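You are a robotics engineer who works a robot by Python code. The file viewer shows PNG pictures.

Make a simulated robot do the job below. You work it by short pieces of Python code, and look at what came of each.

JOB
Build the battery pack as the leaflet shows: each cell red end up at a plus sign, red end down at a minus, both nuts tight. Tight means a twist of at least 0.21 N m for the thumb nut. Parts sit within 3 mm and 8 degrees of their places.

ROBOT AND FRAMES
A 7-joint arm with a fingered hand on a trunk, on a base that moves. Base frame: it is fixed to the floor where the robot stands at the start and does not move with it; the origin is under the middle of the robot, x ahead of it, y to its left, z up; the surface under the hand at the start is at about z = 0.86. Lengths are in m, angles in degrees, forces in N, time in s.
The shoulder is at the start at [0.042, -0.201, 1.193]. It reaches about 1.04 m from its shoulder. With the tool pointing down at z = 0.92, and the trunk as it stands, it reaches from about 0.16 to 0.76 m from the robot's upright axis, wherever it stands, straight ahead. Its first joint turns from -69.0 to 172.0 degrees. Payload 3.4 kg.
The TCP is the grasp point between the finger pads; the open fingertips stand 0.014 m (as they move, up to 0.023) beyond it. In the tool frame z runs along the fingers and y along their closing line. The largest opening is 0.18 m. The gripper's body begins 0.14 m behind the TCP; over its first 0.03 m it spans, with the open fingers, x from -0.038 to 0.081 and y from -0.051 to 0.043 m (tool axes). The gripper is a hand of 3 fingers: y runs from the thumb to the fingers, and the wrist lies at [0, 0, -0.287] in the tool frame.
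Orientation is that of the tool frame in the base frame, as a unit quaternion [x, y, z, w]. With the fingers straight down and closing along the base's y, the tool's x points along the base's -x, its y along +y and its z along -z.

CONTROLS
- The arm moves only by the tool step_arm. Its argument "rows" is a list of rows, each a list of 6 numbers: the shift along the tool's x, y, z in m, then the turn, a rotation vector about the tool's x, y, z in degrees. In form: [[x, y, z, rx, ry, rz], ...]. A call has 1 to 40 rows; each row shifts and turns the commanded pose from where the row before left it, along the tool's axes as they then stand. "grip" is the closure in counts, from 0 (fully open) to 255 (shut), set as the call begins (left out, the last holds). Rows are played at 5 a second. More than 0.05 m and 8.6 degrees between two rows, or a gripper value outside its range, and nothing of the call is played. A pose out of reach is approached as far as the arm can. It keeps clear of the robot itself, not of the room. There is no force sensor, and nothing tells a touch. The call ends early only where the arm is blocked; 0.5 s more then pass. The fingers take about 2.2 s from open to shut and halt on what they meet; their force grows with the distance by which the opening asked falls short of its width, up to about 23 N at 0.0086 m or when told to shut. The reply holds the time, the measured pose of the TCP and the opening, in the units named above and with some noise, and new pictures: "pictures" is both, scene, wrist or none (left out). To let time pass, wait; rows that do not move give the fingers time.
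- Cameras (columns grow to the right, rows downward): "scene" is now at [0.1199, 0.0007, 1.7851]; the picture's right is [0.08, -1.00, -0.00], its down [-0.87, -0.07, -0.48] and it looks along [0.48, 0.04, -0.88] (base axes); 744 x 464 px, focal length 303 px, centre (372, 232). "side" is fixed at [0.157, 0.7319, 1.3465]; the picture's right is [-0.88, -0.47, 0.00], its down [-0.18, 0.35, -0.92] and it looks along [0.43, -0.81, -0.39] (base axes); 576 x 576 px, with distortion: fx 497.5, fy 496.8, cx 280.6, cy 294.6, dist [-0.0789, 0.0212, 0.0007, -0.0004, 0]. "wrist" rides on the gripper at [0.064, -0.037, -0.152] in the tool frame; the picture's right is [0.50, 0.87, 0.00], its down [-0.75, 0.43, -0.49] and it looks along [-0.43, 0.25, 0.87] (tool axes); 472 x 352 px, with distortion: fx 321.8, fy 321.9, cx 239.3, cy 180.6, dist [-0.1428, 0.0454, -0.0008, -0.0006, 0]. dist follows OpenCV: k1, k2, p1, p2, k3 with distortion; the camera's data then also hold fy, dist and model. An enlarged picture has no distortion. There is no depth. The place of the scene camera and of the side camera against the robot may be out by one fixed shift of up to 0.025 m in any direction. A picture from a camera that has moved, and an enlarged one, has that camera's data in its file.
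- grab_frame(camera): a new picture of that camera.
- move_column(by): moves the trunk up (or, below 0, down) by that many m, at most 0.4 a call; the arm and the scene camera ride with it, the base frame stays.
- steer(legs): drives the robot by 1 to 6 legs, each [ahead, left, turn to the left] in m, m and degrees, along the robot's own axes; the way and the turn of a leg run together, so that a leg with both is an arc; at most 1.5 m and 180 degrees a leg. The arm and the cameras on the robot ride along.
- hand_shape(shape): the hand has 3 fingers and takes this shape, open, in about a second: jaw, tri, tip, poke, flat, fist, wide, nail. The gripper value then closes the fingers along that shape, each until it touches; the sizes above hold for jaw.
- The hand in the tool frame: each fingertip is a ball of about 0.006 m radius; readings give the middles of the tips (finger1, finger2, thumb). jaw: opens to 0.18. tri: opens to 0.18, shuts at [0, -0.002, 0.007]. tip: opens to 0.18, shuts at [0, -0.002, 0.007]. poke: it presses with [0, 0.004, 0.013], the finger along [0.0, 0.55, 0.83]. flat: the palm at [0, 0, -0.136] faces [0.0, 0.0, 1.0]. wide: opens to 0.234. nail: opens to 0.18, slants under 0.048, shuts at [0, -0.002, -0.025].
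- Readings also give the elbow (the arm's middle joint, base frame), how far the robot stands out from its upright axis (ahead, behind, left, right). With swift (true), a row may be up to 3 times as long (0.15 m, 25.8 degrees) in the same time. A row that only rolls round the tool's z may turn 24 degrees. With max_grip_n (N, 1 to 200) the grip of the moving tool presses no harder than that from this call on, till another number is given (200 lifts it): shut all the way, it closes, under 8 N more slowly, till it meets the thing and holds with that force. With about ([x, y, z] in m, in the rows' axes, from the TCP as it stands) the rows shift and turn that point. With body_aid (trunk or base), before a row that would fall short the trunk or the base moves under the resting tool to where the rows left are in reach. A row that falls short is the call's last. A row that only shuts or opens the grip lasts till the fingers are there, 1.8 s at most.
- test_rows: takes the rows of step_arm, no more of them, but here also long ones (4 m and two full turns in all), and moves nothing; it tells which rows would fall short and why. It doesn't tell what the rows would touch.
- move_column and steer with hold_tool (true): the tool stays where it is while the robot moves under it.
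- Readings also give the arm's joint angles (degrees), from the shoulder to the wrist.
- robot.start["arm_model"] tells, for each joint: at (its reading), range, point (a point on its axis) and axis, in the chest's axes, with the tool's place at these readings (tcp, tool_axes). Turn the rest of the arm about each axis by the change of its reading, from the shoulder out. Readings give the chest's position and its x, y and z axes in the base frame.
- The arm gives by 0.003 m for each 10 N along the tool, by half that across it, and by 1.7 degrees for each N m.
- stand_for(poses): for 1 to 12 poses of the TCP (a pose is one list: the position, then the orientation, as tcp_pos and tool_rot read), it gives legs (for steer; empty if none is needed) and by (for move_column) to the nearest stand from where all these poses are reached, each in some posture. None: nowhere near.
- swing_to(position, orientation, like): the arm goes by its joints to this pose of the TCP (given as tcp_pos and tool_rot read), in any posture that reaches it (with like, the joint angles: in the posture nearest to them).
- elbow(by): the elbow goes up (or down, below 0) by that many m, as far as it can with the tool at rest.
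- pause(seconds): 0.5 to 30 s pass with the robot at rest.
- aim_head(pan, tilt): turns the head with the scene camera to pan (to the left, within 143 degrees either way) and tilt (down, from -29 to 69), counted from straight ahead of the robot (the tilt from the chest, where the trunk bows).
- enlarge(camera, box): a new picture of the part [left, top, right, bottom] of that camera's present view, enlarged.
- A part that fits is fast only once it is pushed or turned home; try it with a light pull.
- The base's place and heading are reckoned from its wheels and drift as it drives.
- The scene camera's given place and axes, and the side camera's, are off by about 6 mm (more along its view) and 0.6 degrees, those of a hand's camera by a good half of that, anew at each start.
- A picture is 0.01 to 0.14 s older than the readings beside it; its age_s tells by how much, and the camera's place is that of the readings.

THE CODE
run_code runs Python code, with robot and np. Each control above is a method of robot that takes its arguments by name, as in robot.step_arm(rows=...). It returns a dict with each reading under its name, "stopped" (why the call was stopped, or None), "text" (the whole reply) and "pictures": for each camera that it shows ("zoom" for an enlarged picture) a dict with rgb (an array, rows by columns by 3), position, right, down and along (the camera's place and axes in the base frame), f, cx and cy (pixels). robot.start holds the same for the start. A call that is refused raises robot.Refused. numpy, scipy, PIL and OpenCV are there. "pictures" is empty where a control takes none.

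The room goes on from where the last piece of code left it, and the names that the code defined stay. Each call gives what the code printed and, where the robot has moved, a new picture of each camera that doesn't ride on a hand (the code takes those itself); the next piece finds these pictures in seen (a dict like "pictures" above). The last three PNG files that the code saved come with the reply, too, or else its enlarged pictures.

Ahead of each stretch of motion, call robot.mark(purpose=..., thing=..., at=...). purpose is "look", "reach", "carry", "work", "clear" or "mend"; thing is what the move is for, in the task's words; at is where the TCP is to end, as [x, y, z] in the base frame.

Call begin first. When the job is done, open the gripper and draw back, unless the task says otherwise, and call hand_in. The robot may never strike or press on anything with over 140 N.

Request:
begin()

```text
The code runs in /workdir/runs/start0.
time: 0.0
tcp_pos: [0.4919, -0.0631, 1.1241]
tool_rot: [0.0, 1.0, 0.0, 0.001]
opening: 0.18
shape: jaw
fingertips: [[0.0825, 0.048, 0.0069], [-0.0829, 0.0476, 0.0065], [0.0001, -0.0962, 0.0072]]
joint angles: [101.8, 30.6, -63.1, 113.0, 109.5, -115.2, -1.7]
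elbow: [0.3821, -0.3711, 1.2508]
trunk travel left (down, up): [-0.3, 0.242]
robot x, y, heading: [-0.0011, -0.0004, 0.2]
stands out: [0.585, 0.255, 0.236, 0.455]
chest position: [0.0254, -0.0039, 1.1943]
chest axes: [[0.9972, 0.0002, -0.0754], [0.0, 1.0, 0.0033], [0.0754, -0.0033, 0.9971]]
head pan, tilt: [4.7, 61.1]
at 0 s; pictures: scene, side
```

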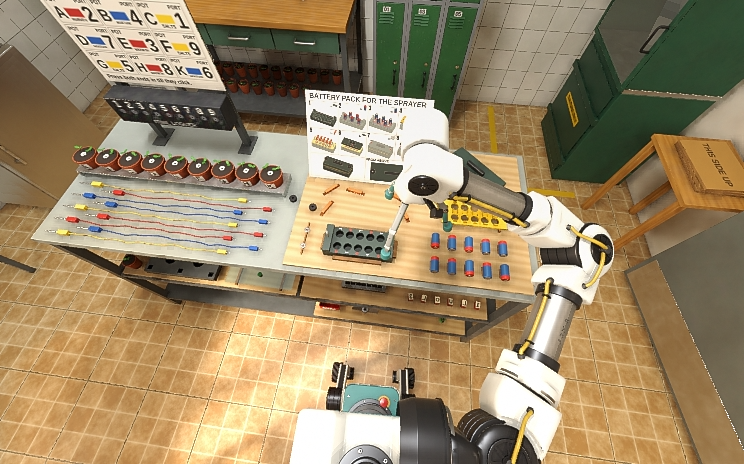

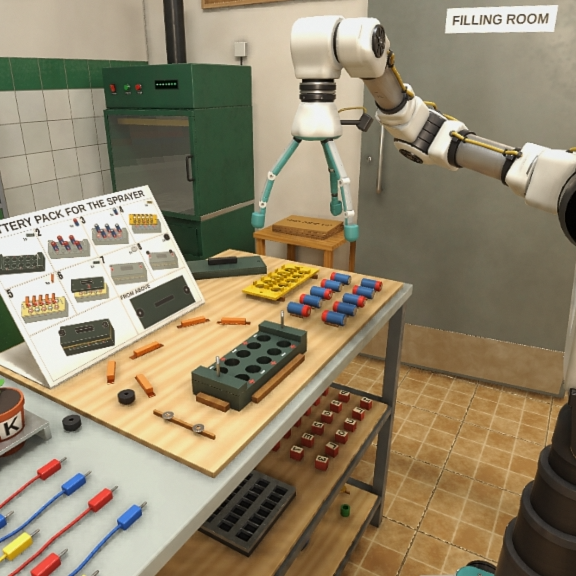

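```python
from PIL import Image
import cv2, json
def save(p,name):
    Image.fromarray(p['rgb']).save(name)
print(robot.start.keys())
print(robot.start['arm_model'])
r=robot.enlarge(camera='scene',box=[300,85,440,190]); save(r['pictures']['zoom'],'a.png'); print(r['text']); print({k:v for k,v in r['pictures']['zoom'].items() if k!='rgb'})
r=robot.enlarge(camera='side',box=[0,180,210,390]); save(r['pictures']['zoom'],'b.png')
r=robot.enlarge(camera='scene',box=[280,170,420,280]); save(r['pictures']['zoom'],'c.png')
```

```text
dict_keys(['stopped', 'text', 'time', 'tcp_pos', 'tool_rot', 'opening', 'shape', 'fingertips', 'joint angles', 'elbow', 'trunk travel left (down, up)', 'robot x, y, heading', 'stands out', 'chest position', 'chest axes', 'head pan, tilt', 'pictures', 'arm_model'])
{'at': [101.85, 30.63, -63.15, 112.96, 109.49, -115.18, -1.75], 'range': [[-66.0, 170.0], [-23.0, 147.0], [-147.0, 147.0], [2.0, 144.0], [-164.0, 164.0], [-115.0, 115.0], [-172.0, 172.0]], 'point': [[0.0158, -0.1221, 0.0008], [0.0158, -0.197, 0.001], [0.113, -0.2558, 0.022], [0.3508, -0.3683, 0.0879], [0.3795, -0.2706, 0.1478], [0.4443, -0.0535, 0.2547], [0.4486, -0.0538, 0.1999]], 'axis': [[-0.0002, -1.0, 0.0033], [0.2087, -0.0033, -0.978], [0.8414, -0.5092, 0.1812], [-0.4114, -0.3858, 0.8258], [-0.0055, 0.907, 0.4211], [0.9965, -0.0303, 0.0783], [0.0781, -0.0058, -0.9969]], 'slides': [False, False, False, False, False, False, False], 'tcp': [0.4667, -0.0552, -0.0316], 'tool_axes': [[-0.9969, -0.0002, -0.0781], [0.0003, 1.0, -0.0058], [0.0781, -0.0058, -0.9969]]}
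4.42 times; it has an f, cx and cy of its own
{'position': array([1.1990e-01, 7.0000e-04, 1.7851e+00]), 'right': array([ 0.082 , -0.9966, -0.0036]), 'down': array([-0.8744, -0.0702, -0.4801]), 'along': array([ 0.4783,  0.0425, -0.8772]), 'f': 1340.0, 'cx': 380.8, 'cy': 649.6, 'age_s': 0.067}
at 0 s; pictures: a.png, b.png, c.png
```

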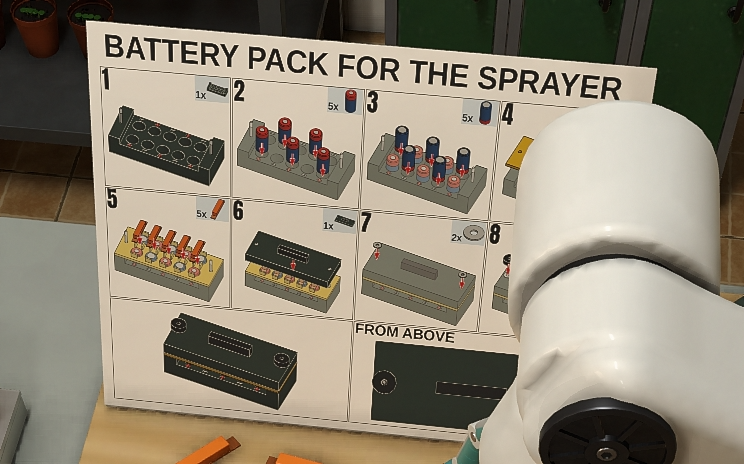

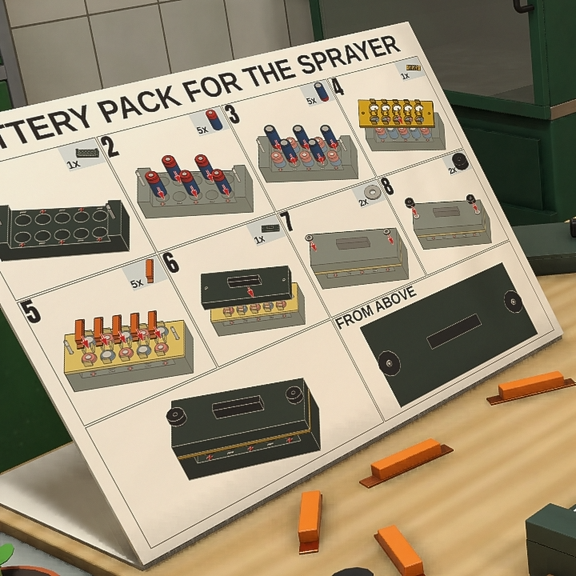

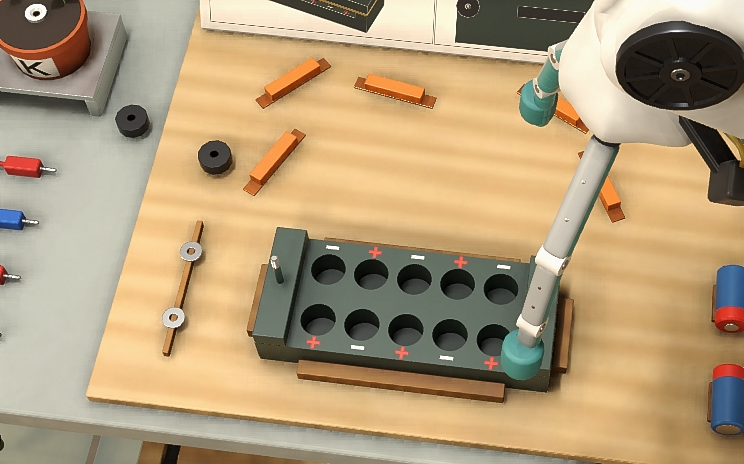

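```python
def zoom(cam,box,name):
    r=robot.enlarge(camera=cam,box=box); p=r['pictures']['zoom']; save(p,name); return p
z1=zoom('scene',[305,95,385,150],'a.png')
z2=zoom('side',[80,190,180,290],'b.png')
z3=zoom('side',[0,240,110,350],'c.png')
```

```text
at 0 s; pictures: a.png, b.png, c.png
```

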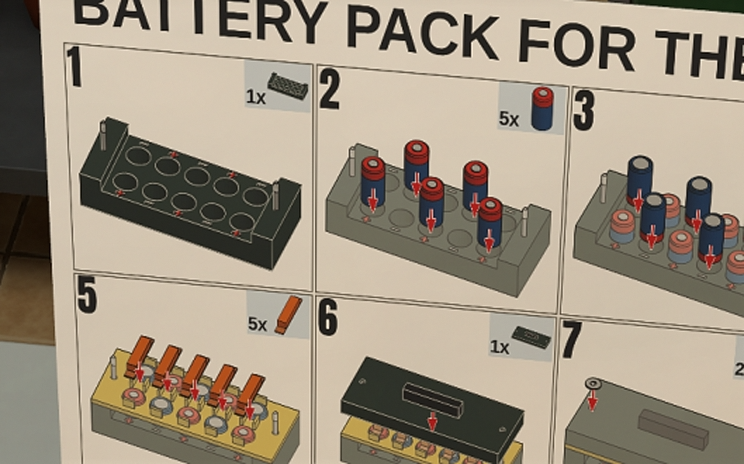

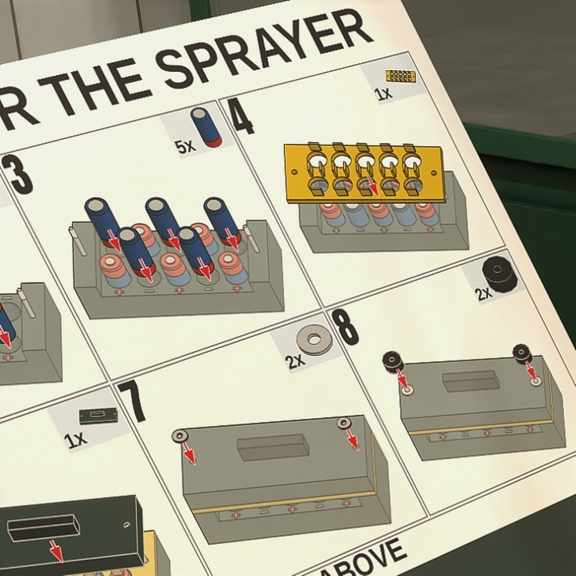

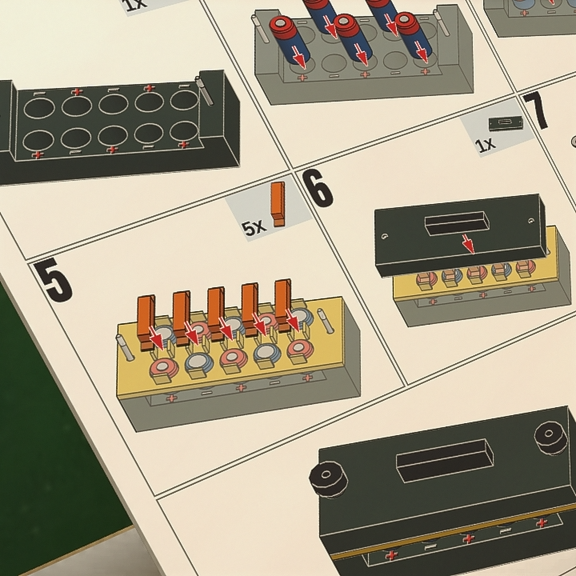

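```python
z4=zoom('scene',[410,195,530,290],'a.png')
z5=zoom('side',[180,220,400,350],'b.png')
z6=zoom('side',[180,295,320,435],'c.png')
```

```text
at 0 s; pictures: a.png, b.png, c.png
```

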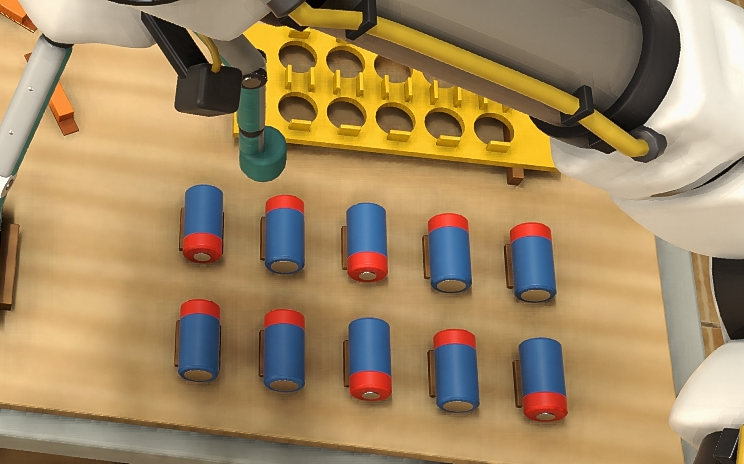

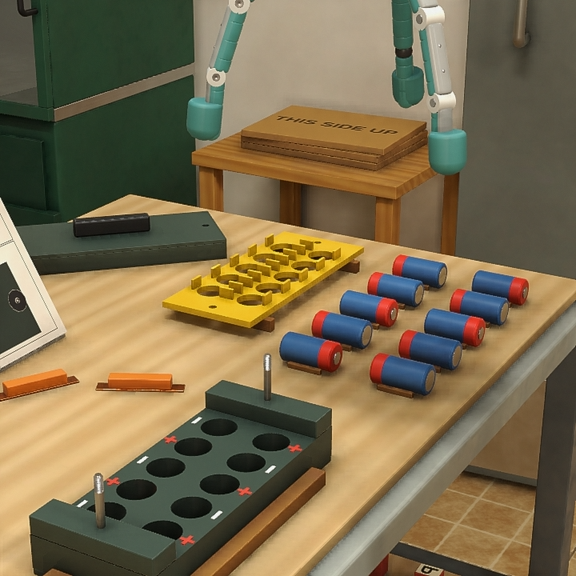

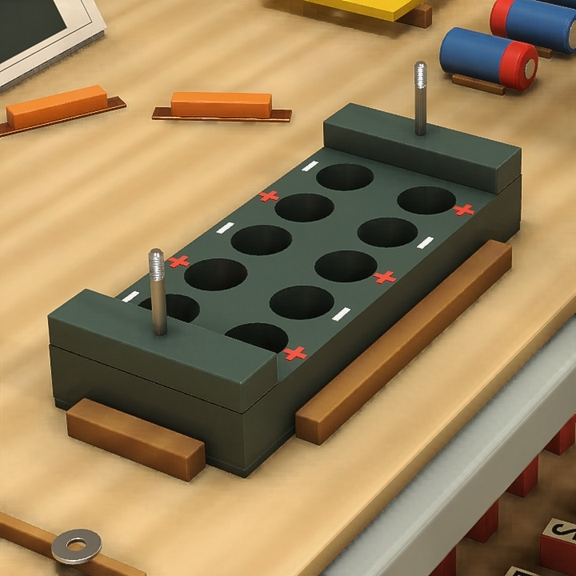

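```python
r=robot.grab_frame(camera='wrist'); w0=r['pictures']['wrist']; print({k:v for k,v in w0.items() if k!='rgb'}); print(r['text'])
Image.fromarray(w0['rgb']).resize((944,704),Image.LANCZOS).save('a.png')
z7=zoom('side',[50,340,230,460],'b.png')
z8=zoom('side',[180,235,330,315],'c.png')
for k in ['scene','side']: print({kk:v for kk,v in robot.start['pictures'][k].items() if kk!='rgb'})
```

```text
{'position': array([ 0.4307, -0.1004,  1.276 ]), 'right': array([-0.5   ,  0.866 ,  0.0012]), 'down': array([0.7551, 0.4353, 0.4904]), 'along': array([ 0.4242,  0.2461, -0.8716]), 'f': 321.8, 'cx': 239.3, 'cy': 180.6, 'fy': 321.9, 'dist': array([-0.1428,  0.0454, -0.0008, -0.0006,  0.    ]), 'model': 'radial', 'age_s': 0.062}
taken
{'position': array([1.1990e-01, 7.0000e-04, 1.7851e+00]), 'right': array([ 0.082 , -0.9966, -0.0036]), 'down': array([-0.8744, -0.0702, -0.4801]), 'along': array([ 0.4783,  0.0425, -0.8772]), 'f': 303.2, 'cx': 372.0, 'cy': 232.0, 'age_s': 0.067}
{'position': array([0.157 , 0.7319, 1.3465]), 'right': array([-0.8845, -0.4665,  0.    ]), 'down': array([-0.1825,  0.3461, -0.9203]), 'along': array([ 0.4293, -0.814 , -0.3913]), 'f': 497.5, 'cx': 280.6, 'cy': 294.6, 'fy': 496.8, 'dist': array([-0.0789,  0.0212,  0.0007, -0.0004,  0.    ]), 'model': 'radial', 'age_s': 0.074}
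at 0 s; pictures: a.png, b.png, c.png
```

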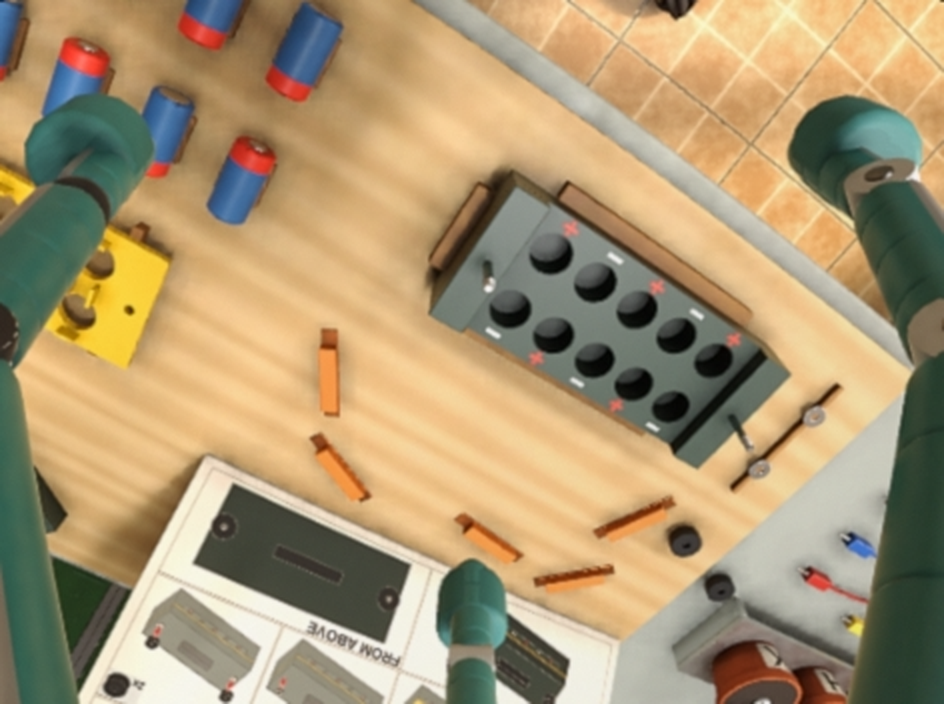

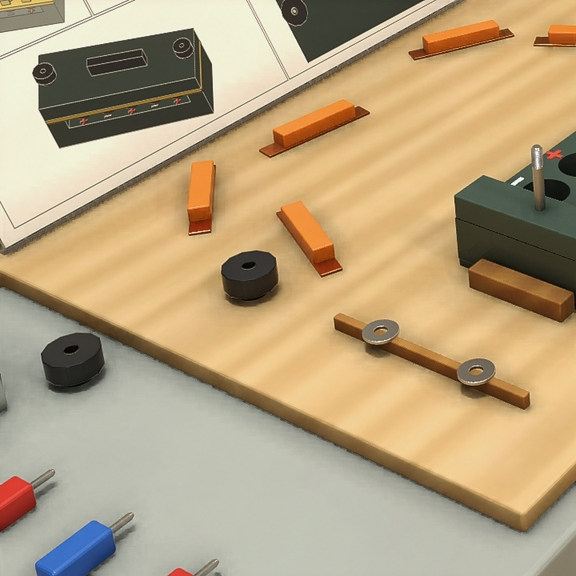

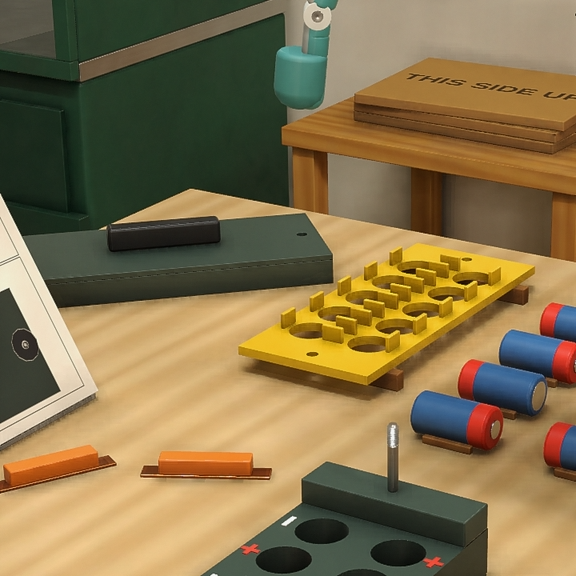

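```python
from scipy.spatial.transform import Rotation as Rot
from scipy.optimize import least_squares
import pickle
def camR(p): 
    M=np.array([p['right'],p['down'],p['along']],float).T
    u,s,vt=np.linalg.svd(M); return u@vt
def ray(p,uv):
    uv=np.array(uv,float)
    x=np.array([(uv[0]-p['cx'])/p['f'],(uv[1]-p['cy'])/p.get('fy',p['f'])])
    if 'dist' in p and p['dist'] is not None:
        K=np.array([[p['f'],0,p['cx']],[0,p.get('fy',p['f']),p['cy']],[0,0,1]])
        x=cv2.undistortPoints(uv.reshape(1,1,2),K,np.array(p['dist'],float)).ravel()
    d=camR(p)@np.array([x[0],x[1],1.]); return d/np.linalg.norm(d)
def onz(p,uv,z):
    d=ray(p,uv); o=np.array(p['position']); return o+d*(z-o[2])/d[2]
def proj(p,X):
    X=np.atleast_2d(np.array(X,float)); c=(X-p['position'])@camR(p); x=c[:,:2]/c[:,2:]
    if 'dist' in p and p['dist'] is not None:
        k1,k2,p1,p2,k3=p['dist']; r2=(x**2).sum(1); a,b=x[:,0],x[:,1]
        s=1+k1*r2+k2*r2**2+k3*r2**3
        x=np.stack([a*s+2*p1*a*b+p2*(r2+2*a*a), b*s+p1*(r2+2*b*b)+2*p2*a*b],1)
    return np.stack([x[:,0]*p['f']+p['cx'],x[:,1]*p.get('fy',p['f'])+p['cy']],1)
def tri(obs):
    A=np.zeros((3,3));b=np.zeros(3)
    for p,uv in obs:
        d=ray(p,uv);M=np.eye(3)-np.outer(d,d);A+=M;b+=M@p['position']
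    X=np.linalg.solve(A,b)
    return X,[float(np.linalg.norm(np.cross(X-p['position'],ray(p,uv)))) for p,uv in obs]
np.set_printoptions(precision=4,suppress=True,linewidth=150)
wA=zoom('wrist',[205,75,325,165],'a.png'); print({k:v for k,v in wA.items() if k!='rgb'}, wA['rgb'].shape)
wB=zoom('wrist',[305,150,425,240],'b.png')
sA=zoom('scene',[295,205,415,280],'c.png'); print({k:v for k,v in sA.items() if k!='rgb'}, sA['rgb'].shape)
```

```text
{'position': array([ 0.4307, -0.1004,  1.276 ]), 'right': array([-0.5   ,  0.866 ,  0.0012]), 'down': array([0.7551, 0.4353, 0.4904]), 'along': array([ 0.4242,  0.2461, -0.8716]), 'f': 1219.1, 'cx': 135.2, 'cy': 409.9, 'age_s': 0.062} (351, 472, 3)
{'position': array([0.1199, 0.0007, 1.7851]), 'right': array([ 0.082 , -0.9966, -0.0036]), 'down': array([-0.8744, -0.0702, -0.4801]), 'along': array([ 0.4783,  0.0425, -0.8772]), 'f': 1876.0, 'cx': 477.2, 'cy': 167.0, 'age_s': 0.067} (464, 744, 3)
at 0 s; pictures: a.png, b.png, c.png
```

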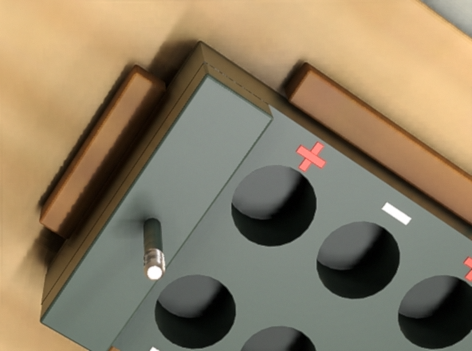

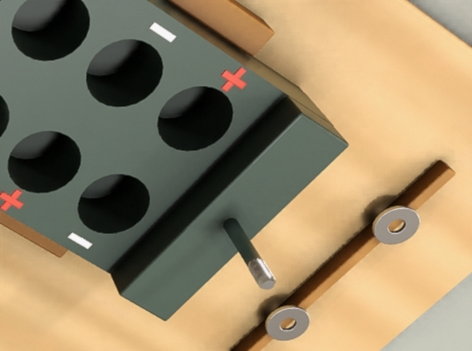

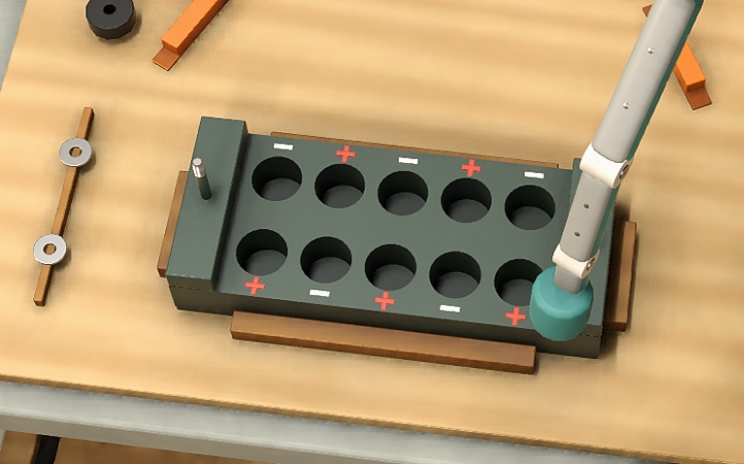

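```python
SIZE={'scene':(744,464),'side':(576,576),'wrist':(472,352)}
F0={'scene':(303.2,372,232),'side':(497.5,280.6,294.6),'wrist':(321.8,239.3,180.6)}
def mosaic(cam,box=None,S=4,tile=None):
    W,H=SIZE[cam]
    if box is None: box=[0,0,W,H]
    tw,th=W/S,H/S
    nx=max(1,int(np.ceil((box[2]-box[0]-tw)/(tw*0.85)))+1); ny=max(1,int(np.ceil((box[3]-box[1]-th)/(th*0.85)))+1)
    xs=np.linspace(box[0],max(box[0],box[2]-tw),nx); ys=np.linspace(box[1],max(box[1],box[3]-th),ny)
    tiles=[]
    for y in ys:
        for x in xs:
            b=[int(round(x)),int(round(y)),int(min(W,round(x+tw))),int(min(H,round(y+th)))]
            tiles.append(robot.enlarge(camera=cam,box=b)['pictures']['zoom'])
    f=F0[cam][0]*S
    ext=np.array([[(0-t['cx'])/t['f'],(0-t['cy'])/t['f'],(t['rgb'].shape[1]-t['cx'])/t['f'],(t['rgb'].shape[0]-t['cy'])/t['f']] for t in tiles])
    x0,y0,x1,y1=ext[:,0].min(),ext[:,1].min(),ext[:,2].max(),ext[:,3].max()
    cx,cy=-x0*f,-y0*f; w,h=int((x1-x0)*f),int((y1-y0)*f)
    acc=np.zeros((h,w,3),np.float32); wt=np.zeros((h,w),np.float32)
    for t in tiles:
        s=f/t['f']; M=np.array([[s,0,cx-s*t['cx']],[0,s,cy-s*t['cy']]])
        hh,ww=t['rgb'].shape[:2]
        m=np.outer(np.minimum(np.arange(hh)+1,hh-np.arange(hh)),np.minimum(np.arange(ww)+1,ww-np.arange(ww))).astype(np.float32)
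        a=cv2.warpAffine(t['rgb'].astype(np.float32),M,(w,h),flags=cv2.INTER_CUBIC,borderMode=cv2.BORDER_REPLICATE); mm=cv2.warpAffine(m,M,(w,h))
        acc+=a*mm[...,None]; wt+=mm
    img=np.clip(acc/np.maximum(wt,1e-6)[...,None],0,255).astype(np.uint8)
    t=tiles[0]
    return dict(rgb=img,position=np.array(t['position']),right=t['right'],down=t['down'],along=t['along'],f=f,cx=cx,cy=cy,cam=cam)
import time
t0=time.time()
Ms=mosaic('scene',[265,140,545,310],6); print(time.time()-t0)
Md=mosaic('side',[40,230,420,480],5); print(time.time()-t0)
Mw=mosaic('wrist',None,4); print(time.time()-t0)
save(Ms,'a.png');save(Md,'b.png');save(Mw,'c.png')
print(Ms['rgb'].shape,Md['rgb'].shape,Mw['rgb'].shape)
```

```text
9.764004468917847
22.57561182975769
42.054943561553955
(1021, 1686, 3) (1290, 1946, 3) (1561, 2096, 3)
at 0 s; pictures: a.png, b.png
```

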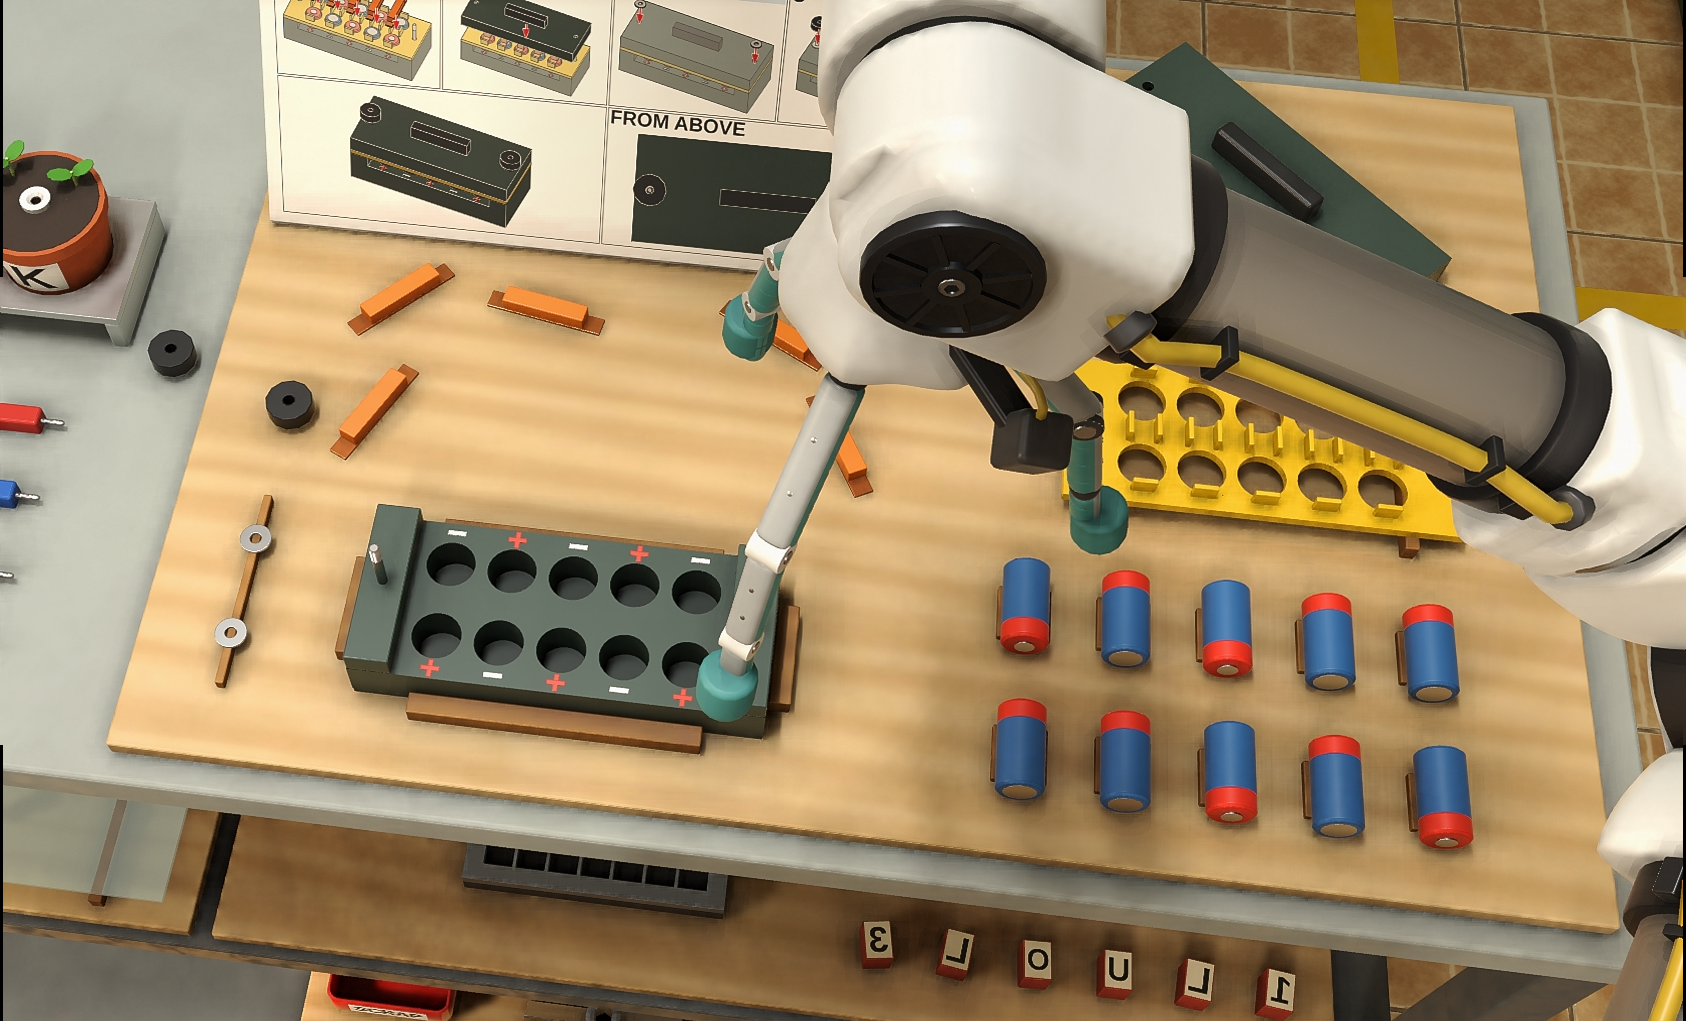

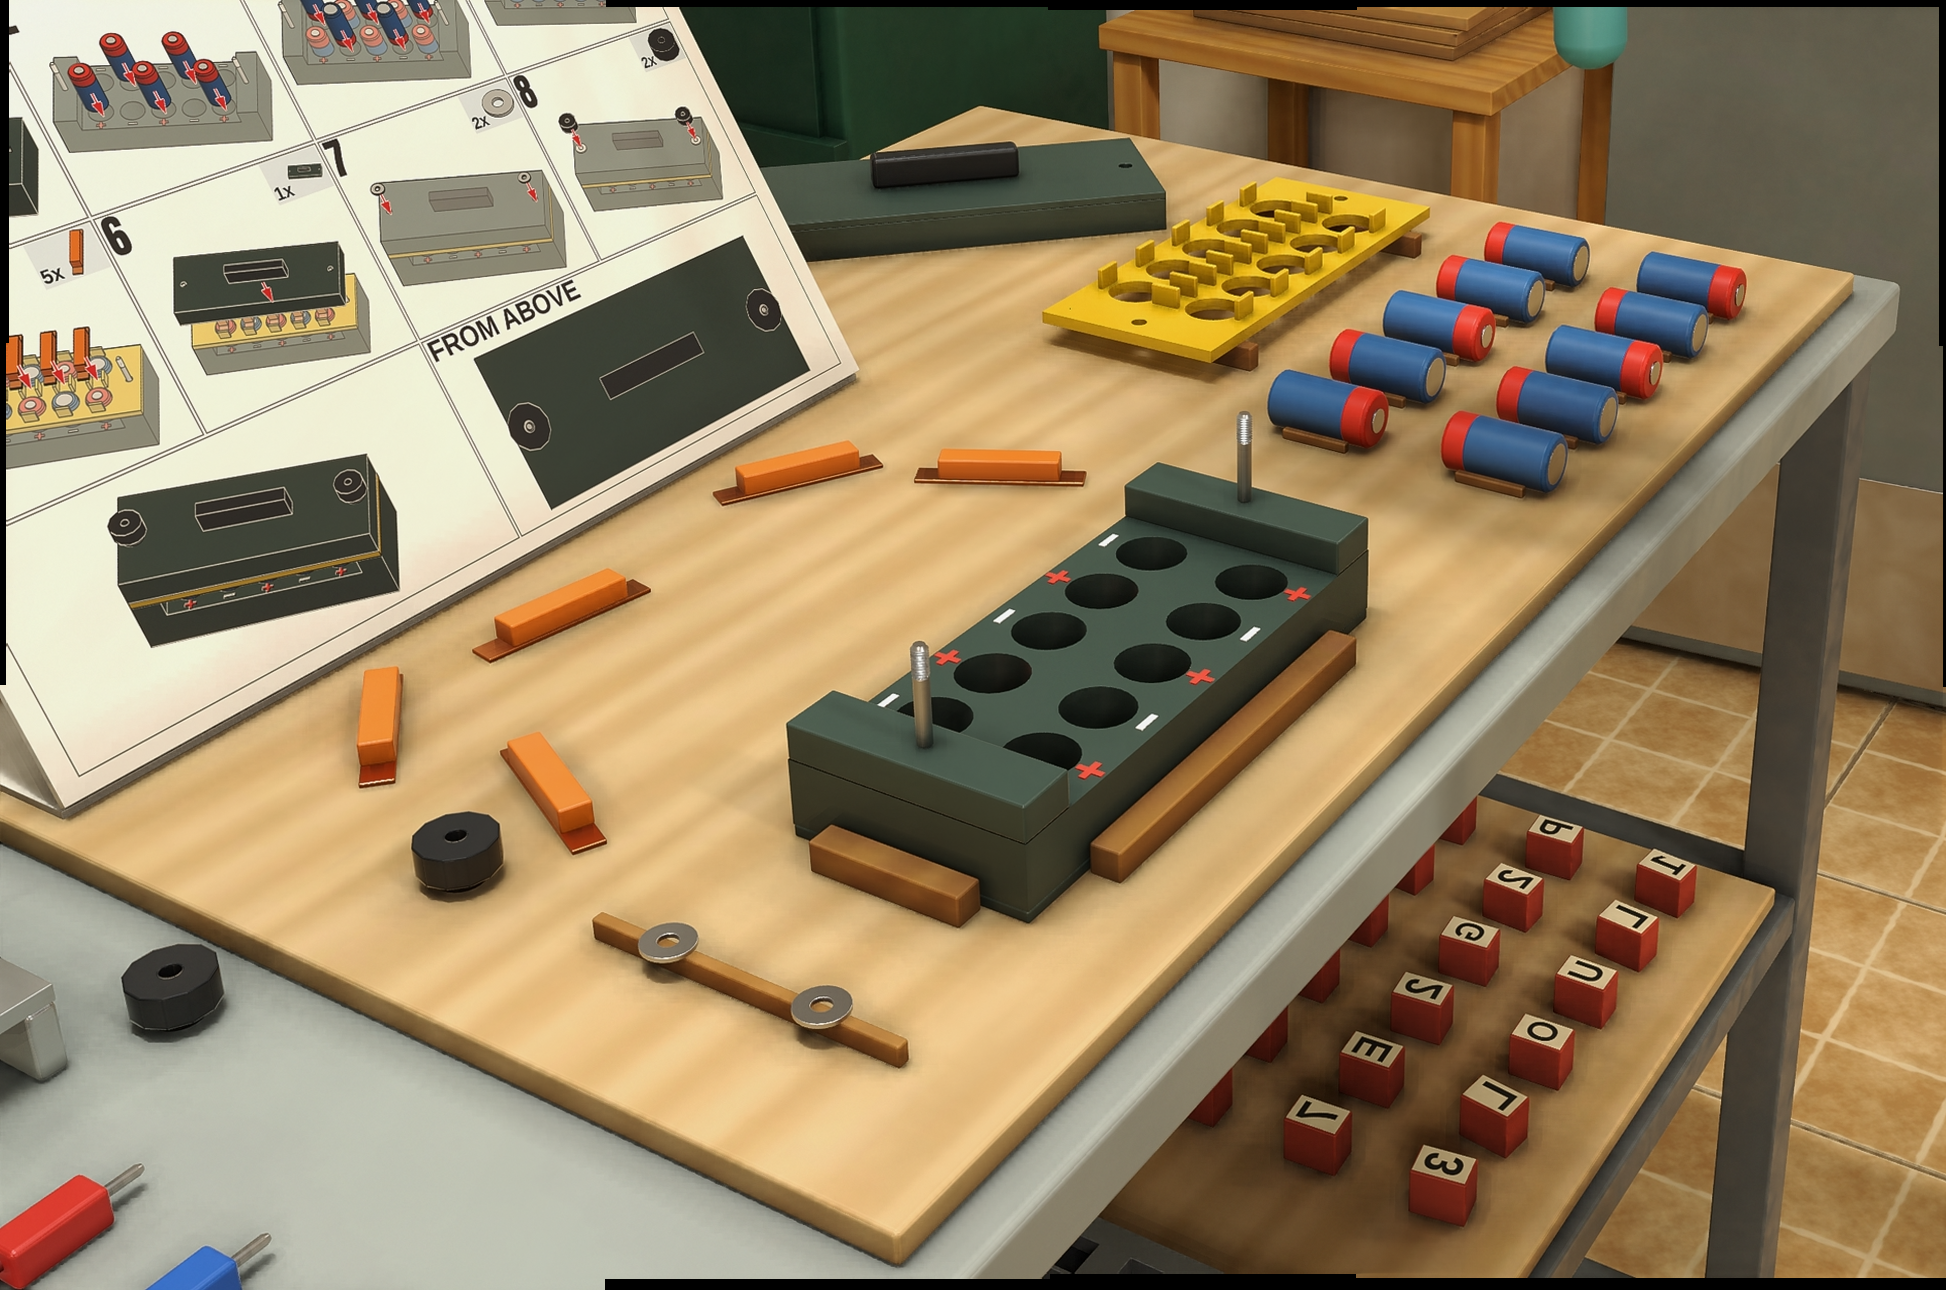

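View /workdir/runs/start0/c.png

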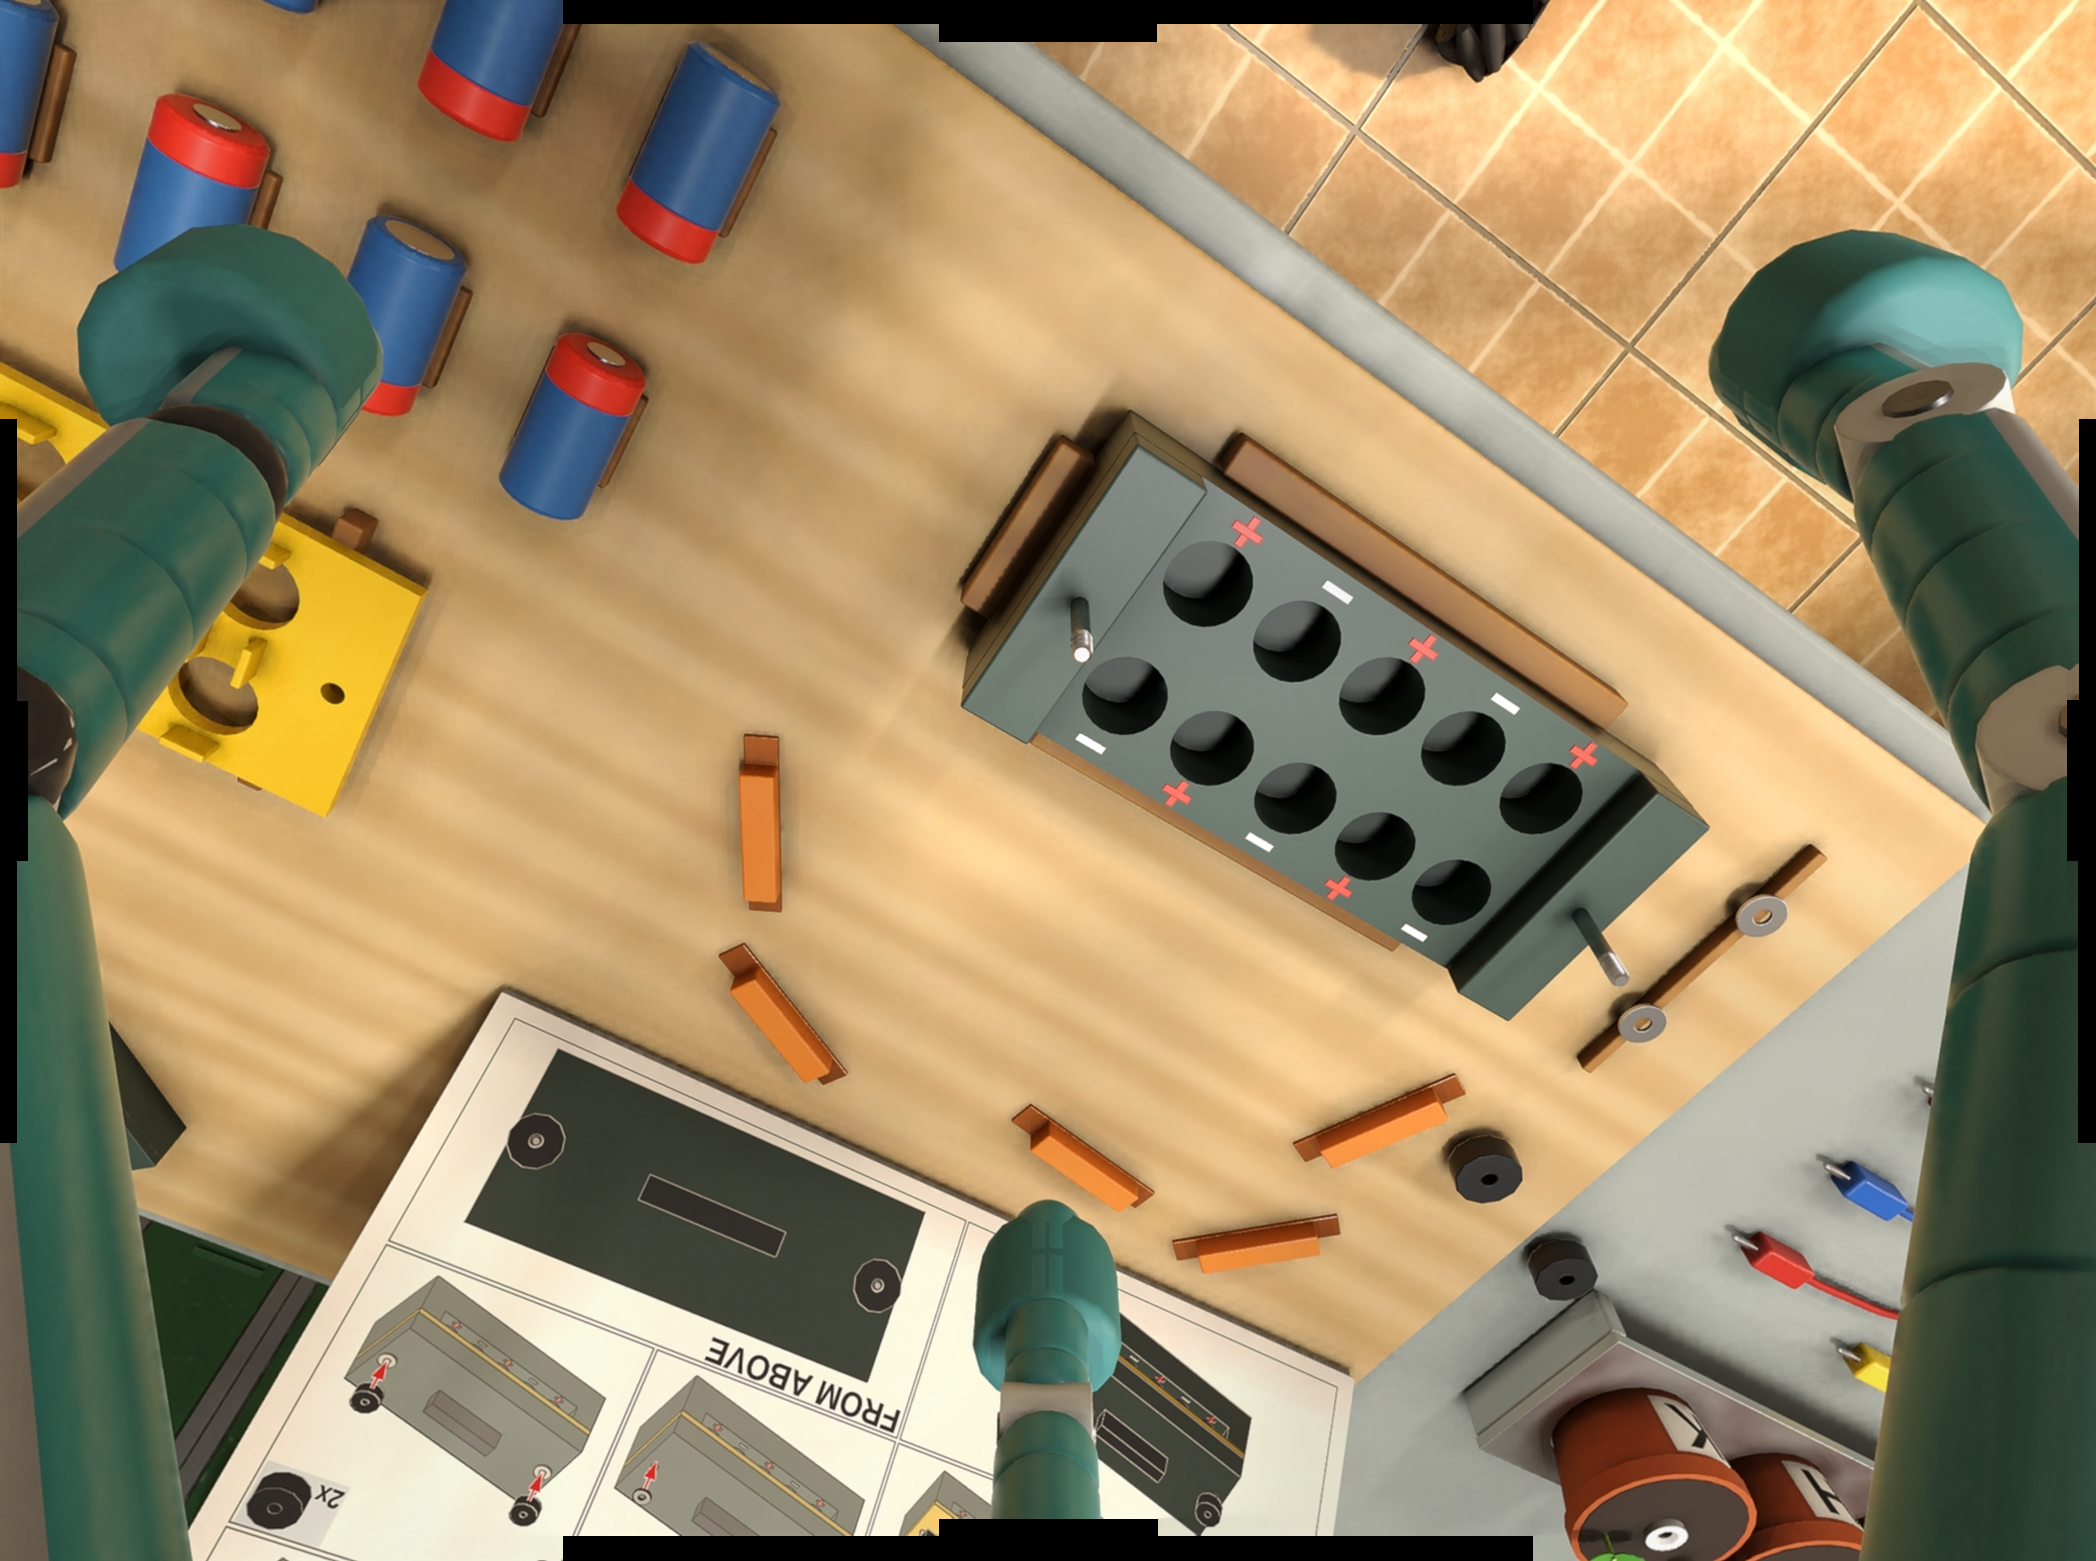

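```python
def refine(M,uv,kind,rad=18):
    im=M['rgb'].astype(float); u,v=int(round(uv[0])),int(round(uv[1]))
    w=im[v-rad:v+rad+1,u-rad:u+rad+1]
    if kind=='+': s=w[...,0]-w[...,1]; 
    elif kind=='-': s=w.min(2)
    elif kind=='dark': s=-w.max(2)
    lo=np.median(s); hi=np.percentile(s,98); th=(lo+hi)/2
    n,lab=cv2.connectedComponents((s>th).astype(np.uint8)); 
    yy,xx=np.mgrid[-rad:rad+1,-rad:rad+1]
    best=min(range(1,n),key=lambda k:(xx[lab==k]**2+yy[lab==k]**2).min()-1e-3*(lab==k).sum())
    m=cv2.dilate((lab==best).astype(np.uint8),np.ones((3,3)))>0
    wt=np.clip((s-lo)/(hi-lo),0,1)*m
    return (u+(wt*xx).sum()/wt.sum(),v+(wt*yy).sum()/wt.sum())
sg={'N1':'+','N2':'-','N3':'+','N4':'-','N5':'+','F1':'-','F2':'+','F3':'-','F4':'+','F5':'-'}
os_=dict(N1=(429,668),N2=(492,675),N3=(555,682),N4=(619,690),N5=(682,697),F1=(457,533),F2=(517,540),F3=(578,546),F4=(639,553),F5=(700,560))
od_=dict(N1=(1090,770),N2=(1147,722),N3=(1200,677),N4=(1250,634),N5=(1297,594),F2=(947,657),F3=(1004,616),F4=(1057,577),F5=(1108,540))
ow_=dict(N5=(1247,531),N4=(1337,592),N3=(1423,649),N2=(1505,703),N1=(1583,755),F5=(1090,743),F4=(1177,794),F3=(1259,842),F2=(1338,888),F1=(1414,932))
for M,o,rad in [(Ms,os_,12),(Md,od_,16),(Mw,ow_,18)]:
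    for k in o:
        q=refine(M,o[k],sg[k],rad)
        if np.hypot(q[0]-o[k][0],q[1]-o[k][1])<2: o[k]=q
        else: print('kept',k,q,o[k])
os_.update(W1=(230.5,632.5),W2=(255.5,538),NA=(289,400),NB=(170.5,348),T1=(1024,646),BL=(108,744),BR=(1617,928),BFR=(1514,106),LN1=(649,190),T3=(1227,671),T8=(1230,816),T10=(1446,842))
od_.update(W1=(822,1005),W2=(668,941),NA=(456,835),NB=(170,970),T1=(1379,420),BL=(901,1240),BR=(1853,274),BFR=(981,106),LN1=(529,427),LN2=(764,310),YH1=(1139,322),SR=(1244,413),T3=(1487,337),T8=(1655,373),T10=(1739,296))
ow_.update(W1=(1762,915),W2=(1642,1023),NA=(1489,1179),NB=(1567,1280),T1=(606,354),LN1=(877,1285),LN2=(535,1140),YH1=(332,692),SR=(1082,654),T3=(218,119))
for k in sorted(set(os_)|set(od_)|set(ow_)):
    ob=[(M,o[k]) for M,o in [(Ms,os_),(Md,od_),(Mw,ow_)] if k in o]
    print(k,*[np.round(x,4) for x in tri(ob)])
st=robot.start
R0=Rot.from_quat(st['tool_rot']).as_matrix(); p0=np.array(st['tcp_pos'])
tips=[p0+R0@np.array(t) for t in st['fingertips']]
im=Mw['rgb'].copy()
for t in tips:
    q=proj(Mw,t)[0]; d=np.dot(t-Mw['position'],camR(Mw)[:,2]); print(q,d)
    cv2.circle(im,(int(q[0]),int(q[1])),int(0.006*Mw['f']/d),(255,0,0),2)
Image.fromarray(im).resize((1048,780)).save('a.png')
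zf=zoom('side',[230,170,326,266],'b.png'); print(proj(zf,tips))
zg=zoom('side',[300,170,396,266],'c.png'); print(proj(zg,tips))
```

```text
BFR [ 0.9876 -0.4961  0.8767] [0.0049 0.0049]
BL [0.4739 0.3241 0.8732] [0.0024 0.0024]
BR [ 0.4344 -0.4684  0.8752] [0.0033 0.0033]
F1 [0.607  0.1497 0.8908] [0.0045 0.0045]
F2 [0.5997 0.1108 0.9016] [0.0057 0.0011 0.0052]
F3 [0.598  0.0766 0.9016] [0.0059 0.0011 0.0055]
F4 [0.5964 0.0423 0.9013] [0.0062 0.001  0.0058]
F5 [0.5947 0.008  0.9014] [0.0065 0.0008 0.0061]
LN1 [0.8432 0.055  0.9149] [0.0068 0.0028 0.0046]
LN2 [ 0.8378 -0.097   0.9116] [0.0003 0.0003]
N1 [0.5176 0.1493 0.9024] [0.0054 0.0006 0.0057]
N2 [0.5159 0.1151 0.9023] [0.0057 0.0006 0.006 ]
N3 [0.5142 0.0808 0.9021] [0.0059 0.0005 0.0062]
N4 [0.5125 0.0466 0.9022] [0.0062 0.0005 0.0065]
N5 [0.5108 0.0123 0.9021] [0.0064 0.0005 0.0068]
NA [0.6907 0.2578 0.8879] [0.005  0.0018 0.0037]
NB [0.7296 0.3391 0.8765] [0.005  0.002  0.0035]
SR [ 0.5499 -0.0254  0.9502] [0.0029 0.0029]
T1 [ 0.563  -0.173   0.8862] [0.0079 0.0012 0.0082]
T10 [ 0.469  -0.3821  0.8876] [0.0034 0.0034]
T3 [ 0.5565 -0.282   0.8874] [0.0076 0.0027 0.0089]
T8 [ 0.4741 -0.2719  0.8885] [0.0033 0.0033]
W1 [0.5397 0.2655 0.8816] [0.005  0.0009 0.0051]
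W2 [0.6003 0.2625 0.8812] [0.0051 0.0012 0.0046]
YH1 [ 0.7101 -0.2211  0.8836] [0.0021 0.0021]
[1782.8547  312.9326] 0.15050303500996035
[1069.1335 1198.5484] 0.21992150403288205
[360.4761 306.3026] 0.15008562682291451
[[762.5449 403.3888]
 [232.8428 326.6524]
 [672.0528 258.1215]]
[[ 342.9066  404.3084]
 [-183.9831  327.9794]
 [ 252.895   259.8124]]
at 0 s; pictures: a.png, b.png, c.png
```

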